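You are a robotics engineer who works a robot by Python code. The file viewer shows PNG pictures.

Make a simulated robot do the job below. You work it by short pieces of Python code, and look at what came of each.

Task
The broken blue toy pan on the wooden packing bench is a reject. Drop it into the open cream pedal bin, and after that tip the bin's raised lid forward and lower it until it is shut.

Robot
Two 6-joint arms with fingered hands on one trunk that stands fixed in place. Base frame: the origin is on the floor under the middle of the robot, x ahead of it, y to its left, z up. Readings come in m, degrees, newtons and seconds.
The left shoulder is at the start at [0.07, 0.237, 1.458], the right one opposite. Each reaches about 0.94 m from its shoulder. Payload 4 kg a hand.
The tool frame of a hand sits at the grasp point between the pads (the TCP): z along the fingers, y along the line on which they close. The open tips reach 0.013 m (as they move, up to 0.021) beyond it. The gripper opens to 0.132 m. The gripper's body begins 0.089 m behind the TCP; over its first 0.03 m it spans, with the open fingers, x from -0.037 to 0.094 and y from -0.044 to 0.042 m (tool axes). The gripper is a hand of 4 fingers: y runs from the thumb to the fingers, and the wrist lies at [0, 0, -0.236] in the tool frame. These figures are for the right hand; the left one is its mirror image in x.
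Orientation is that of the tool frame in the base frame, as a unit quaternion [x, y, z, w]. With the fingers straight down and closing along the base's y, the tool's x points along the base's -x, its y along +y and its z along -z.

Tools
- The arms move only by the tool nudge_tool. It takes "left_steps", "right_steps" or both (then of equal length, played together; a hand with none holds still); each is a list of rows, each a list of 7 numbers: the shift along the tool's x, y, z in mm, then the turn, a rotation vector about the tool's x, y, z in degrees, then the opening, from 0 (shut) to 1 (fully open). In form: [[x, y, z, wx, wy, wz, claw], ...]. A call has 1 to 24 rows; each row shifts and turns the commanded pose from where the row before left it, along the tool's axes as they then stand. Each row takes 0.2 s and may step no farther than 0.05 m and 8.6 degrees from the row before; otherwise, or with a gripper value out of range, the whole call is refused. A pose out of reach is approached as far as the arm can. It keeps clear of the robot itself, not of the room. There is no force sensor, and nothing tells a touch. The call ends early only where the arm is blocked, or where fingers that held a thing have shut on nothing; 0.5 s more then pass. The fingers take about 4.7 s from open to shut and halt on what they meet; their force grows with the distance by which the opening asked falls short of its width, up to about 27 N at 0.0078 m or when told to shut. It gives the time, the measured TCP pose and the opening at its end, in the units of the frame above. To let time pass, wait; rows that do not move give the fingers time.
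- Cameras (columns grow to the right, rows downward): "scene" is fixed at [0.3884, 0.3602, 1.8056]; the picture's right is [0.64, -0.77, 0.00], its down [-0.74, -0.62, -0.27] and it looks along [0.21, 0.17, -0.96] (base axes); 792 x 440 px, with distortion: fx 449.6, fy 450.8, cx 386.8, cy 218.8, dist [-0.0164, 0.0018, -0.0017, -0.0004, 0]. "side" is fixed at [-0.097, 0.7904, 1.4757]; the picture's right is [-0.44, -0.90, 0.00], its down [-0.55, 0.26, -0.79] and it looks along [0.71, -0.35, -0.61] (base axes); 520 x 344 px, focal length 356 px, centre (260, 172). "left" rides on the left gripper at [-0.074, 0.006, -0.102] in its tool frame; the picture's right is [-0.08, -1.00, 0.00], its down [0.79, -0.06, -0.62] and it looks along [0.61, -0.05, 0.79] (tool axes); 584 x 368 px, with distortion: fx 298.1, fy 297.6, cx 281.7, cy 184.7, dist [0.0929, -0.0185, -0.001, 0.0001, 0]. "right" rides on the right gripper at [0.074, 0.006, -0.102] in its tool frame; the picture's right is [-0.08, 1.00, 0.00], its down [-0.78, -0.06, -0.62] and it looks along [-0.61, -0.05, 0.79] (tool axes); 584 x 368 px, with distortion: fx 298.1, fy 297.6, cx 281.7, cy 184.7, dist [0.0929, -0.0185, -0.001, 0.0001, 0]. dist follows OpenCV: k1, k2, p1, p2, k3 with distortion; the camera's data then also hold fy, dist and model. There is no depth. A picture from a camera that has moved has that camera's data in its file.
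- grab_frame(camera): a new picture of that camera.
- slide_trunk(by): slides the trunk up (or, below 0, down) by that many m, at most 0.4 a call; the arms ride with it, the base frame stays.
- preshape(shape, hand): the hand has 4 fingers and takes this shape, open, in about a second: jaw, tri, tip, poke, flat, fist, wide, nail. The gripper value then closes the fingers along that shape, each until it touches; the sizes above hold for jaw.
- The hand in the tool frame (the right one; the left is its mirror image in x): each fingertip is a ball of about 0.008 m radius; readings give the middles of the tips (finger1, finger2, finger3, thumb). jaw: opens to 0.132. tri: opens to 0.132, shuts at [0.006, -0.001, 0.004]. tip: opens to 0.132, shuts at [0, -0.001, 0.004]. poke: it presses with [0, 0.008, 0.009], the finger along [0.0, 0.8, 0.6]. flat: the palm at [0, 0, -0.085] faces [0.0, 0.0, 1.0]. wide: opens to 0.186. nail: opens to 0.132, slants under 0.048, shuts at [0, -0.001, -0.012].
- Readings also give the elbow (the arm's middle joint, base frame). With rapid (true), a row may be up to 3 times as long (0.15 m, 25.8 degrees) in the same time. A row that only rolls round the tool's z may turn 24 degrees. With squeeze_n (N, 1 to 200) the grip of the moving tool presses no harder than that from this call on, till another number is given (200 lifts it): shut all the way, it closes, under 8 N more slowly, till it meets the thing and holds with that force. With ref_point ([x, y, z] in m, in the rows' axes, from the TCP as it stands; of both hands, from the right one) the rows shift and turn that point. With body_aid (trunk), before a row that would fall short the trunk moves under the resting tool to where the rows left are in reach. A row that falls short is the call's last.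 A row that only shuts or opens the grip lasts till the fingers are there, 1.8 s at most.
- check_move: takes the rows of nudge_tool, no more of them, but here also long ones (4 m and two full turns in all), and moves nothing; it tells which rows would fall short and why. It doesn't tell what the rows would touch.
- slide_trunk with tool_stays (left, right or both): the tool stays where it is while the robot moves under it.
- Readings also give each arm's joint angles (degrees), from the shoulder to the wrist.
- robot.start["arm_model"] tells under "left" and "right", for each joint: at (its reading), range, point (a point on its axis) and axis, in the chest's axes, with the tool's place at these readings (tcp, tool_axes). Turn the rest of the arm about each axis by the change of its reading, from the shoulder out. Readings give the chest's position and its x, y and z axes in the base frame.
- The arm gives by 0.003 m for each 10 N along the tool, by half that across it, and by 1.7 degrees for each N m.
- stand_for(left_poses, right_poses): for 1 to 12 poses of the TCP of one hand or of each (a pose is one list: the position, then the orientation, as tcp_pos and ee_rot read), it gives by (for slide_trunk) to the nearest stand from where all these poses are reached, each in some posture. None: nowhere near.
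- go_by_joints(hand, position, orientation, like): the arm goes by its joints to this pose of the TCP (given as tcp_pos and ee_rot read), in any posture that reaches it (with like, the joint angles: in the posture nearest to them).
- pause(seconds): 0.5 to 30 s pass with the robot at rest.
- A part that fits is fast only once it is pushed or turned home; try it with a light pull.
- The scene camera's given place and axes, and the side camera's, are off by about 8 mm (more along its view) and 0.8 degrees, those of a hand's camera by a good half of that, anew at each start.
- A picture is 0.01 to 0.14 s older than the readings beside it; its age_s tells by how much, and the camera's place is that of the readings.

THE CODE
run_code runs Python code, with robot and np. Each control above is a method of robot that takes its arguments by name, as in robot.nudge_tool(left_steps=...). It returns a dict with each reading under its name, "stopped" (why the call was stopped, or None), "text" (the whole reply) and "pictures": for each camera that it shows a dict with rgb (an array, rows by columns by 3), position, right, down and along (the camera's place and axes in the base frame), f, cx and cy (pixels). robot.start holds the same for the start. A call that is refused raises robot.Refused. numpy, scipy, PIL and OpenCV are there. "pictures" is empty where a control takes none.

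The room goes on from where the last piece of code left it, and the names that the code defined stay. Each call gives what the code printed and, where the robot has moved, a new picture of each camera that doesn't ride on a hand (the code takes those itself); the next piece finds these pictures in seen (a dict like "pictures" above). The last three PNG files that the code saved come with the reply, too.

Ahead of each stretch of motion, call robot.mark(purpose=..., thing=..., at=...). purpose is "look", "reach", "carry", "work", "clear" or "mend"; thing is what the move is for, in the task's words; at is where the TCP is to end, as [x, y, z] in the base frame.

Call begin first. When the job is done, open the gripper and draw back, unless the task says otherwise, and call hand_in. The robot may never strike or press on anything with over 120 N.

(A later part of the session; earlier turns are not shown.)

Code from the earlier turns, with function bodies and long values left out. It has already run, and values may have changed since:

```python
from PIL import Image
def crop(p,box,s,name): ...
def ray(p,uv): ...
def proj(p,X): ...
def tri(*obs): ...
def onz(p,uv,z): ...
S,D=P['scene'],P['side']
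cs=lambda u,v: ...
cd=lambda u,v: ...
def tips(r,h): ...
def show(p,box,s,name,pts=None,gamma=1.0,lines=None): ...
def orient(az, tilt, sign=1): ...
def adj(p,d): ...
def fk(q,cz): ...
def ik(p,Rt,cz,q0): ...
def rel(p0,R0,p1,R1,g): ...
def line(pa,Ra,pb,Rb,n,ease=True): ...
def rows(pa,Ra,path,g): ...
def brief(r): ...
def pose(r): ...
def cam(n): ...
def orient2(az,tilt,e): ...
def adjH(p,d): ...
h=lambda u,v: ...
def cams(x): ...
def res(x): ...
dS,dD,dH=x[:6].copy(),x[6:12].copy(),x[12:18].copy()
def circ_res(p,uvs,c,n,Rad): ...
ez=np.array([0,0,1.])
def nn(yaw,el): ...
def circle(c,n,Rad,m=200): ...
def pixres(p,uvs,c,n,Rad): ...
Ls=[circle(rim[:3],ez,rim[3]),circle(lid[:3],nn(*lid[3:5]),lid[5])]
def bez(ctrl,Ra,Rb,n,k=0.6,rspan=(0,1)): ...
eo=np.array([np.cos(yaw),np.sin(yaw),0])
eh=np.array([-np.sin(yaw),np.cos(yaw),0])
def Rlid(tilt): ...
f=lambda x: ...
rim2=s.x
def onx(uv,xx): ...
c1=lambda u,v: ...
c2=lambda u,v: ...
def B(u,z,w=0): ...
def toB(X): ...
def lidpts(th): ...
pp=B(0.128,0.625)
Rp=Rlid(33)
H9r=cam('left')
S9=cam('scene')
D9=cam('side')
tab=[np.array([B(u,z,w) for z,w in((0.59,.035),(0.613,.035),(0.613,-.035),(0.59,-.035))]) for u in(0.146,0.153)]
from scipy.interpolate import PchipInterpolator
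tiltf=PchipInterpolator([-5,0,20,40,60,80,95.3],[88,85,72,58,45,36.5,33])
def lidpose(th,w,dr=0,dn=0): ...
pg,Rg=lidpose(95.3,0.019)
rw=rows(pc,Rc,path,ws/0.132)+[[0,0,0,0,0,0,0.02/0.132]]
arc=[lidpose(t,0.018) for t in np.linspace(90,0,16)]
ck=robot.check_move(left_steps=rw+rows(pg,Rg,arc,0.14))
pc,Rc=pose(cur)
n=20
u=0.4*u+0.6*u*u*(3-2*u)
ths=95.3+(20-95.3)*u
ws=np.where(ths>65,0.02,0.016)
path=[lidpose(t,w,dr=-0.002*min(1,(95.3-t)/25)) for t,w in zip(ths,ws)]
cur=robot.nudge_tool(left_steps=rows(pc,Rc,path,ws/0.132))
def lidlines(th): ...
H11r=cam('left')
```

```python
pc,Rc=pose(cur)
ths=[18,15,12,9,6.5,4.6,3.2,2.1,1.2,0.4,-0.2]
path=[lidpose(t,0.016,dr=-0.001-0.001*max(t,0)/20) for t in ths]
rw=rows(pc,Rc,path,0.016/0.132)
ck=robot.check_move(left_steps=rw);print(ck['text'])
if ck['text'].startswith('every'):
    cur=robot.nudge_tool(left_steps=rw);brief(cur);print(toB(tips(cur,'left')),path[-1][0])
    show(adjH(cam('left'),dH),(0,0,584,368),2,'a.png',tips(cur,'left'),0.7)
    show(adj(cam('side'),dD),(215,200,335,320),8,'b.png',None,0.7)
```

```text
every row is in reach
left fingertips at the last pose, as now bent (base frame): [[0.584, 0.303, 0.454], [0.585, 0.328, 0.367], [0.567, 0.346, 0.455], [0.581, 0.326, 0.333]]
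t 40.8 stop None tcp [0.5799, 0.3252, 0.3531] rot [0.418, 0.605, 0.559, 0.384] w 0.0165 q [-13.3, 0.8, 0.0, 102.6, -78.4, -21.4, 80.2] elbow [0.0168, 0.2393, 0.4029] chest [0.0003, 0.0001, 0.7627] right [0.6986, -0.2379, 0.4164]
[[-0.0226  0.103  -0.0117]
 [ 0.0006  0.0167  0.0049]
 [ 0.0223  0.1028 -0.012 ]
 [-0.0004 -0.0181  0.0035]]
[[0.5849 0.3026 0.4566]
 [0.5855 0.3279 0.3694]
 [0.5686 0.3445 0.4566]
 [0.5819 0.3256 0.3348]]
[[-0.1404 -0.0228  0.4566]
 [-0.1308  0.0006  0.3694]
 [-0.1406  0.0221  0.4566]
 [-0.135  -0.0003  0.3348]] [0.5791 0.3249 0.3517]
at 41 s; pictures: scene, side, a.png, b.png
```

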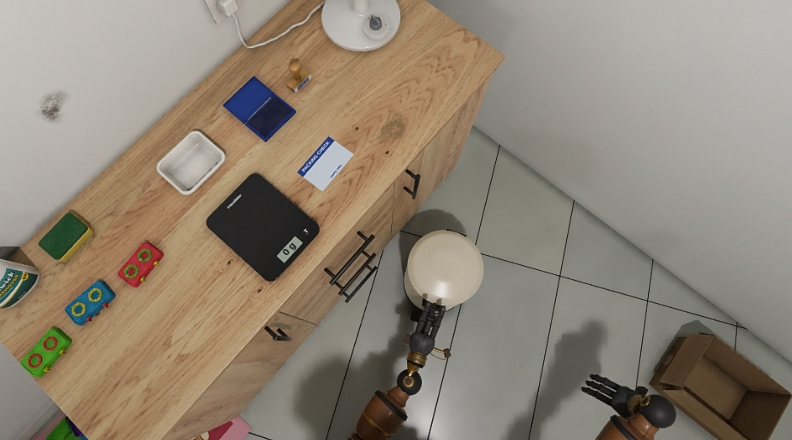

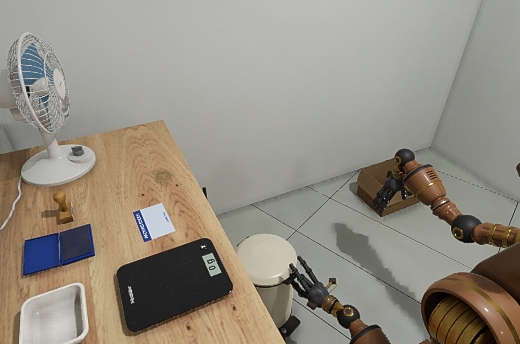

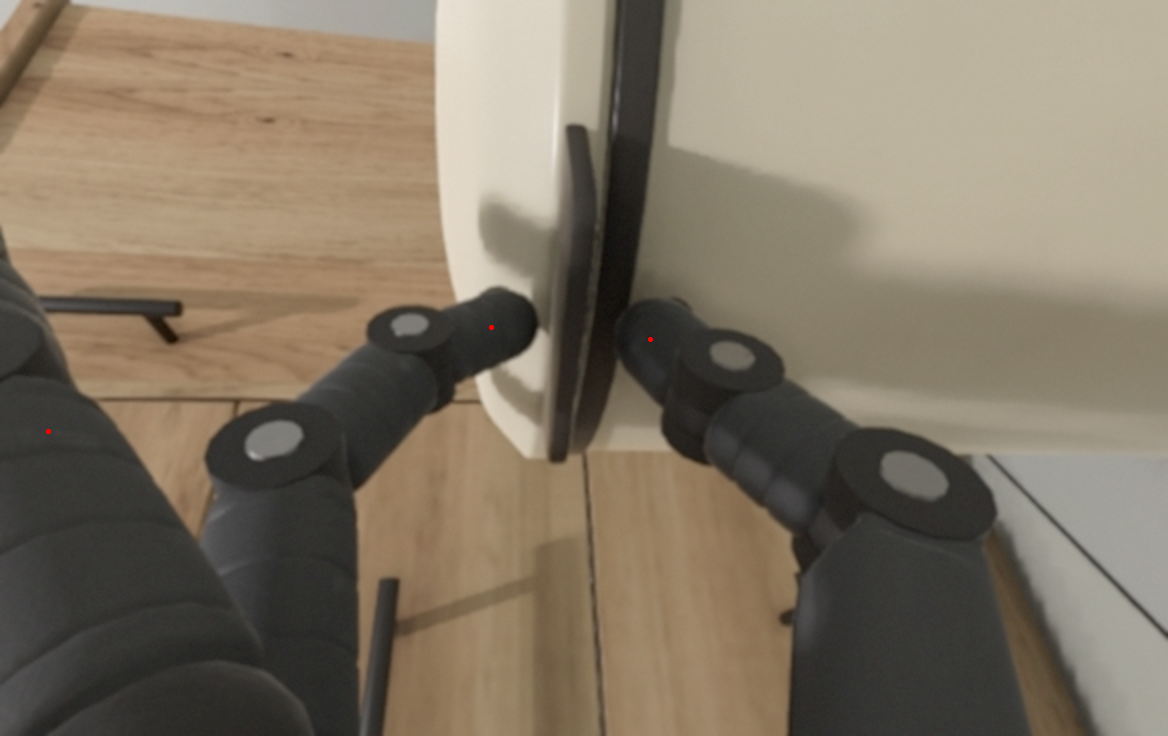

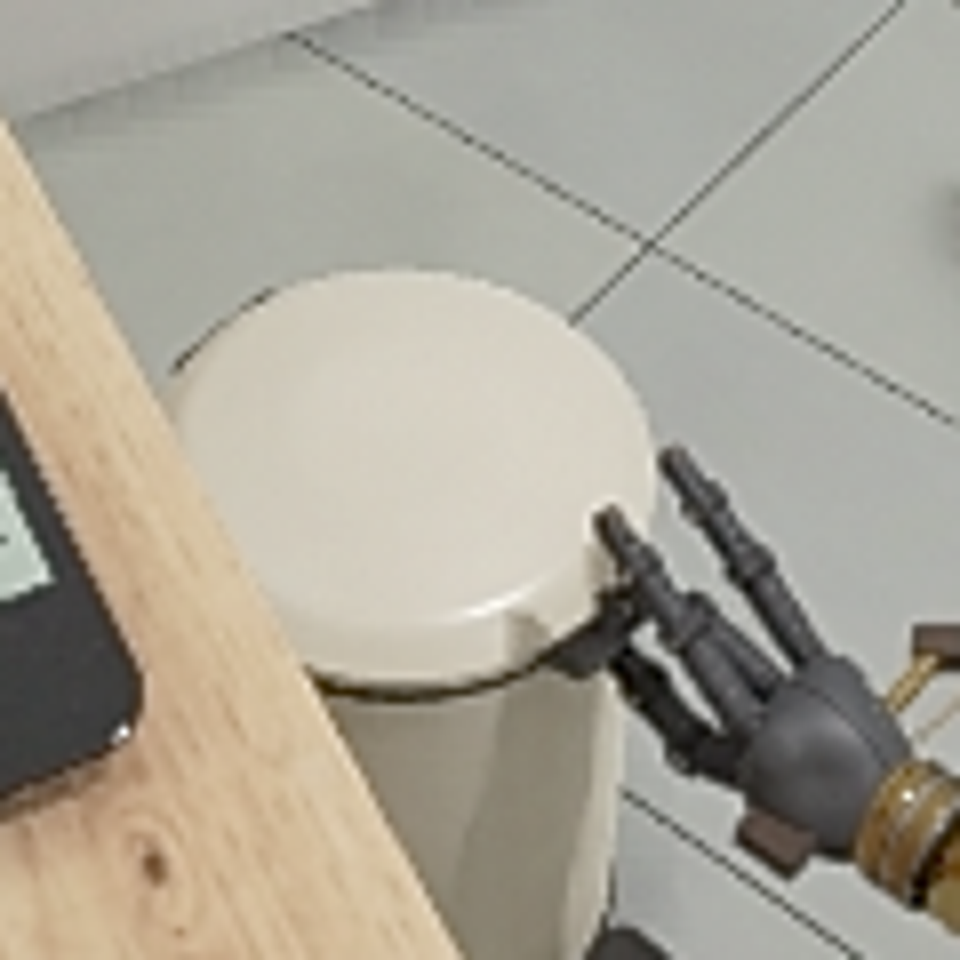

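```python
pc,Rc=pose(cur)
pe=B(-0.235,0.42,0.01);Re=Rlid(76)
path=bez([pc,B(-0.215,0.355),pe],Rc,Re,10,k=0.6)
q=np.array(cur['left_joint angles'])
for p,Rr in path:
    q,e=ik(p,Rr,0.7627,q);print(p,q.round(0),round(e,1),fk(q,0.7627)[2][3])
rw=rows(pc,Rc,path,np.linspace(0.17,0.6,10))
ck=robot.check_move(left_steps=rw);print(ck['text'])
if ck['text'].startswith('every'):
    robot.mark(purpose="clear",thing="the bin's lid",at=[float(v) for v in pe])
    cur=robot.nudge_tool(left_steps=rw,squeeze_n=200);brief(cur)
    show(adjH(cam('left'),dH),(0,0,584,368),2,'a.png',None,0.8)
    Se=cam('scene')
    Image.fromarray(np.vstack([S['rgb'],Se['rgb']])).resize((1188,1320),Image.BICUBIC).save('b.png')
```

```text
[0.5731 0.3226 0.3534] [-14.   0.   0. 104. -76. -22.  78.] 0.0 [0.0118 0.2391 0.408 ]
[0.5628 0.3188 0.3545] [-16.  -0.   0. 106. -74. -22.  74.] 0.0 [0.0016 0.2347 0.4098]
[0.55   0.3143 0.3571] [-18.  -1.   0. 109. -70. -22.  70.] 0.0 [-0.011   0.2289  0.4126]
[0.5359 0.3096 0.3618] [-20.  -2.   0. 112. -66. -22.  65.] 0.0 [-0.0249  0.222   0.4163]
[0.5218 0.3053 0.3694] [-23.  -3.   0. 116. -60. -23.  58.] 0.0 [-0.0387  0.2148  0.4207]
[0.5092 0.3021 0.3796] [-25.  -5.   0. 120. -55. -24.  51.] 0.0 [-0.0506  0.2078  0.4253]
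[0.4992 0.3002 0.3914] [-26.  -6.   0. 123. -49. -26.  45.] 0.0 [-0.0595  0.2019  0.4291]
[0.492  0.2994 0.4032] [-27.  -6.   0. 126. -44. -28.  39.] 0.0 [-0.0649  0.1976  0.4318]
[0.4874 0.2993 0.4132] [-28.  -7.   0. 129. -41. -30.  35.] 0.0 [-0.0677  0.1949  0.4332]
[0.4848 0.2994 0.42  ] [-28.  -7.   0. 131. -38. -31.  32.] 0.0 [-0.0686  0.1935  0.4338]
every row is in reach
left fingertips at the last pose, as now bent (base frame): [[0.504, 0.284, 0.52], [0.492, 0.303, 0.432], [0.488, 0.327, 0.521], [0.483, 0.299, 0.4]]
t 43.3 stop None tcp [0.4819, 0.3002, 0.4196] rot [0.445, 0.65, 0.506, 0.351] w 0.078 q [-28.3, -6.7, 0.0, 130.9, -38.1, -30.8, 32.7] elbow [-0.0679, 0.1995, 0.4333] chest [0.0003, 0.0001, 0.7627] right [0.6986, -0.2379, 0.4165]
[[-0.0226  0.103  -0.0117]
 [ 0.      0.0464  0.0063]
 [ 0.0223  0.1028 -0.012 ]
 [ 0.     -0.0487  0.0035]]
[[0.5024 0.2845 0.5225]
 [0.498  0.3066 0.4631]
 [0.486  0.3263 0.5221]
 [0.4742 0.2969 0.3715]]
at 43 s; pictures: scene, side, a.png, b.png
```

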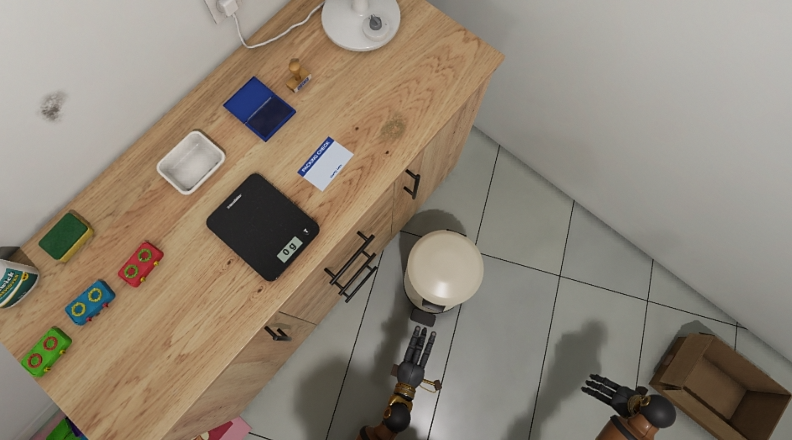

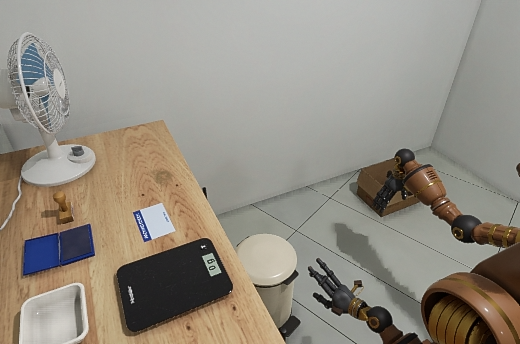

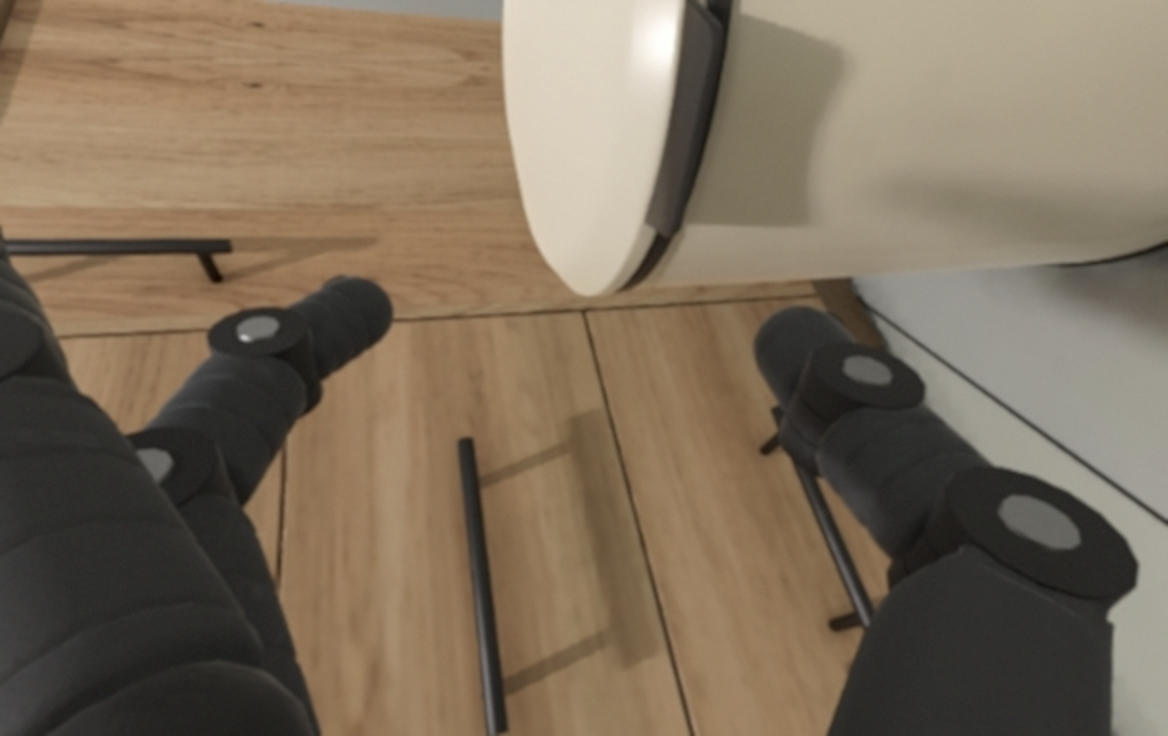

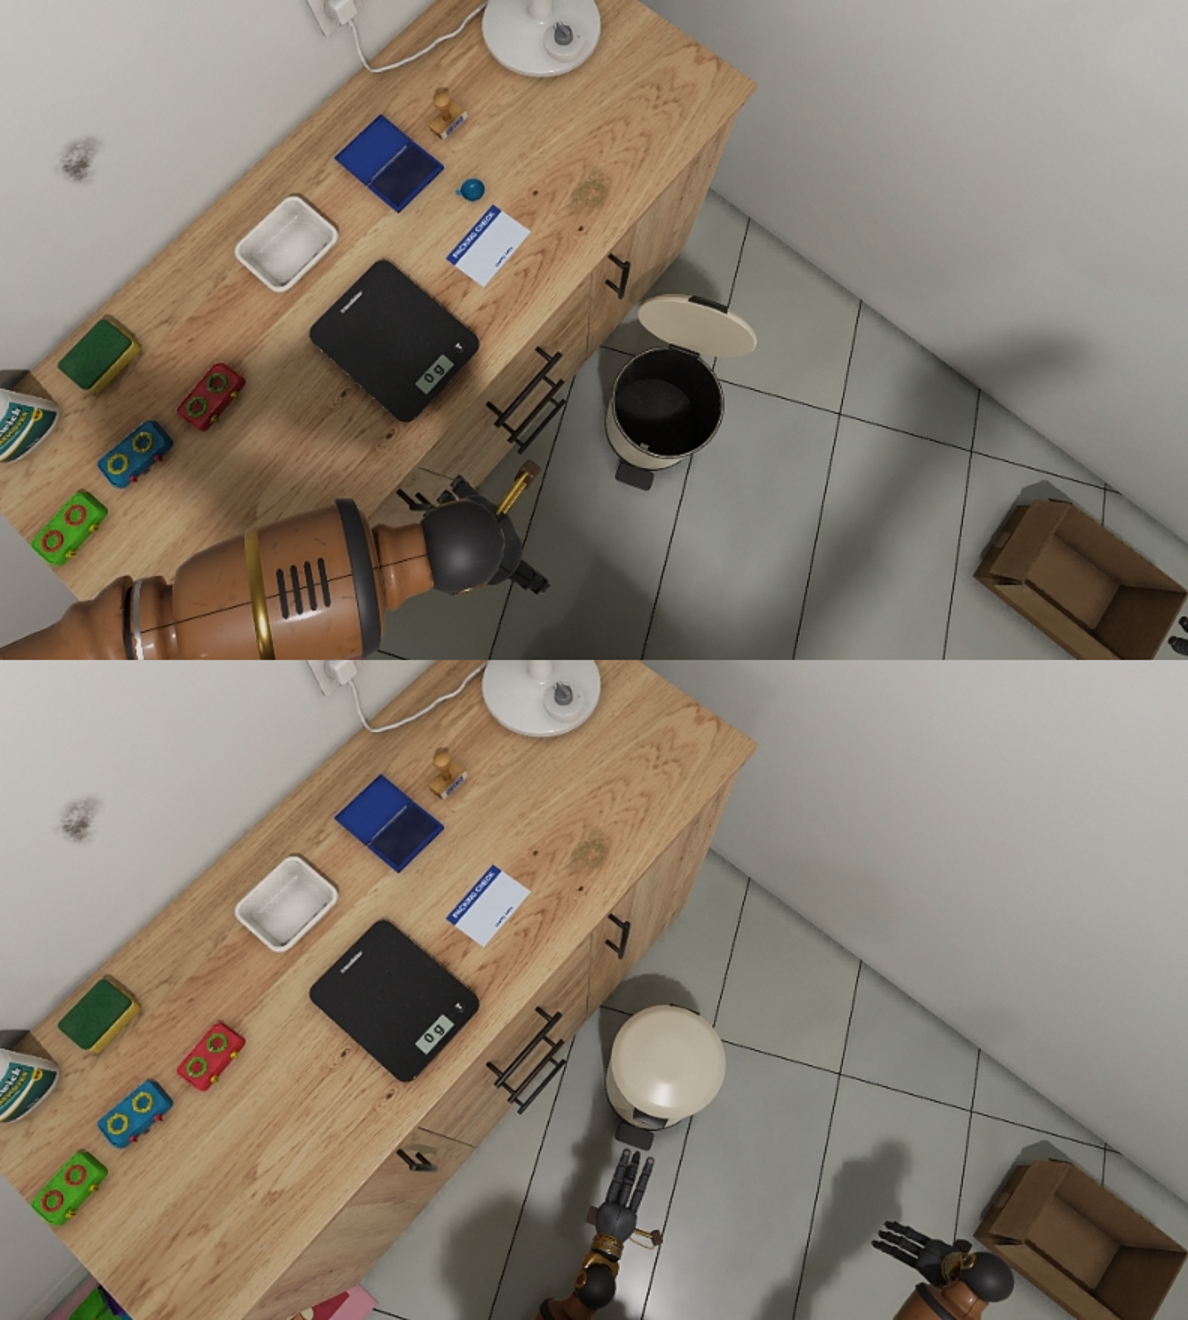

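Request:
hand_in()

```text
Handed in.
```

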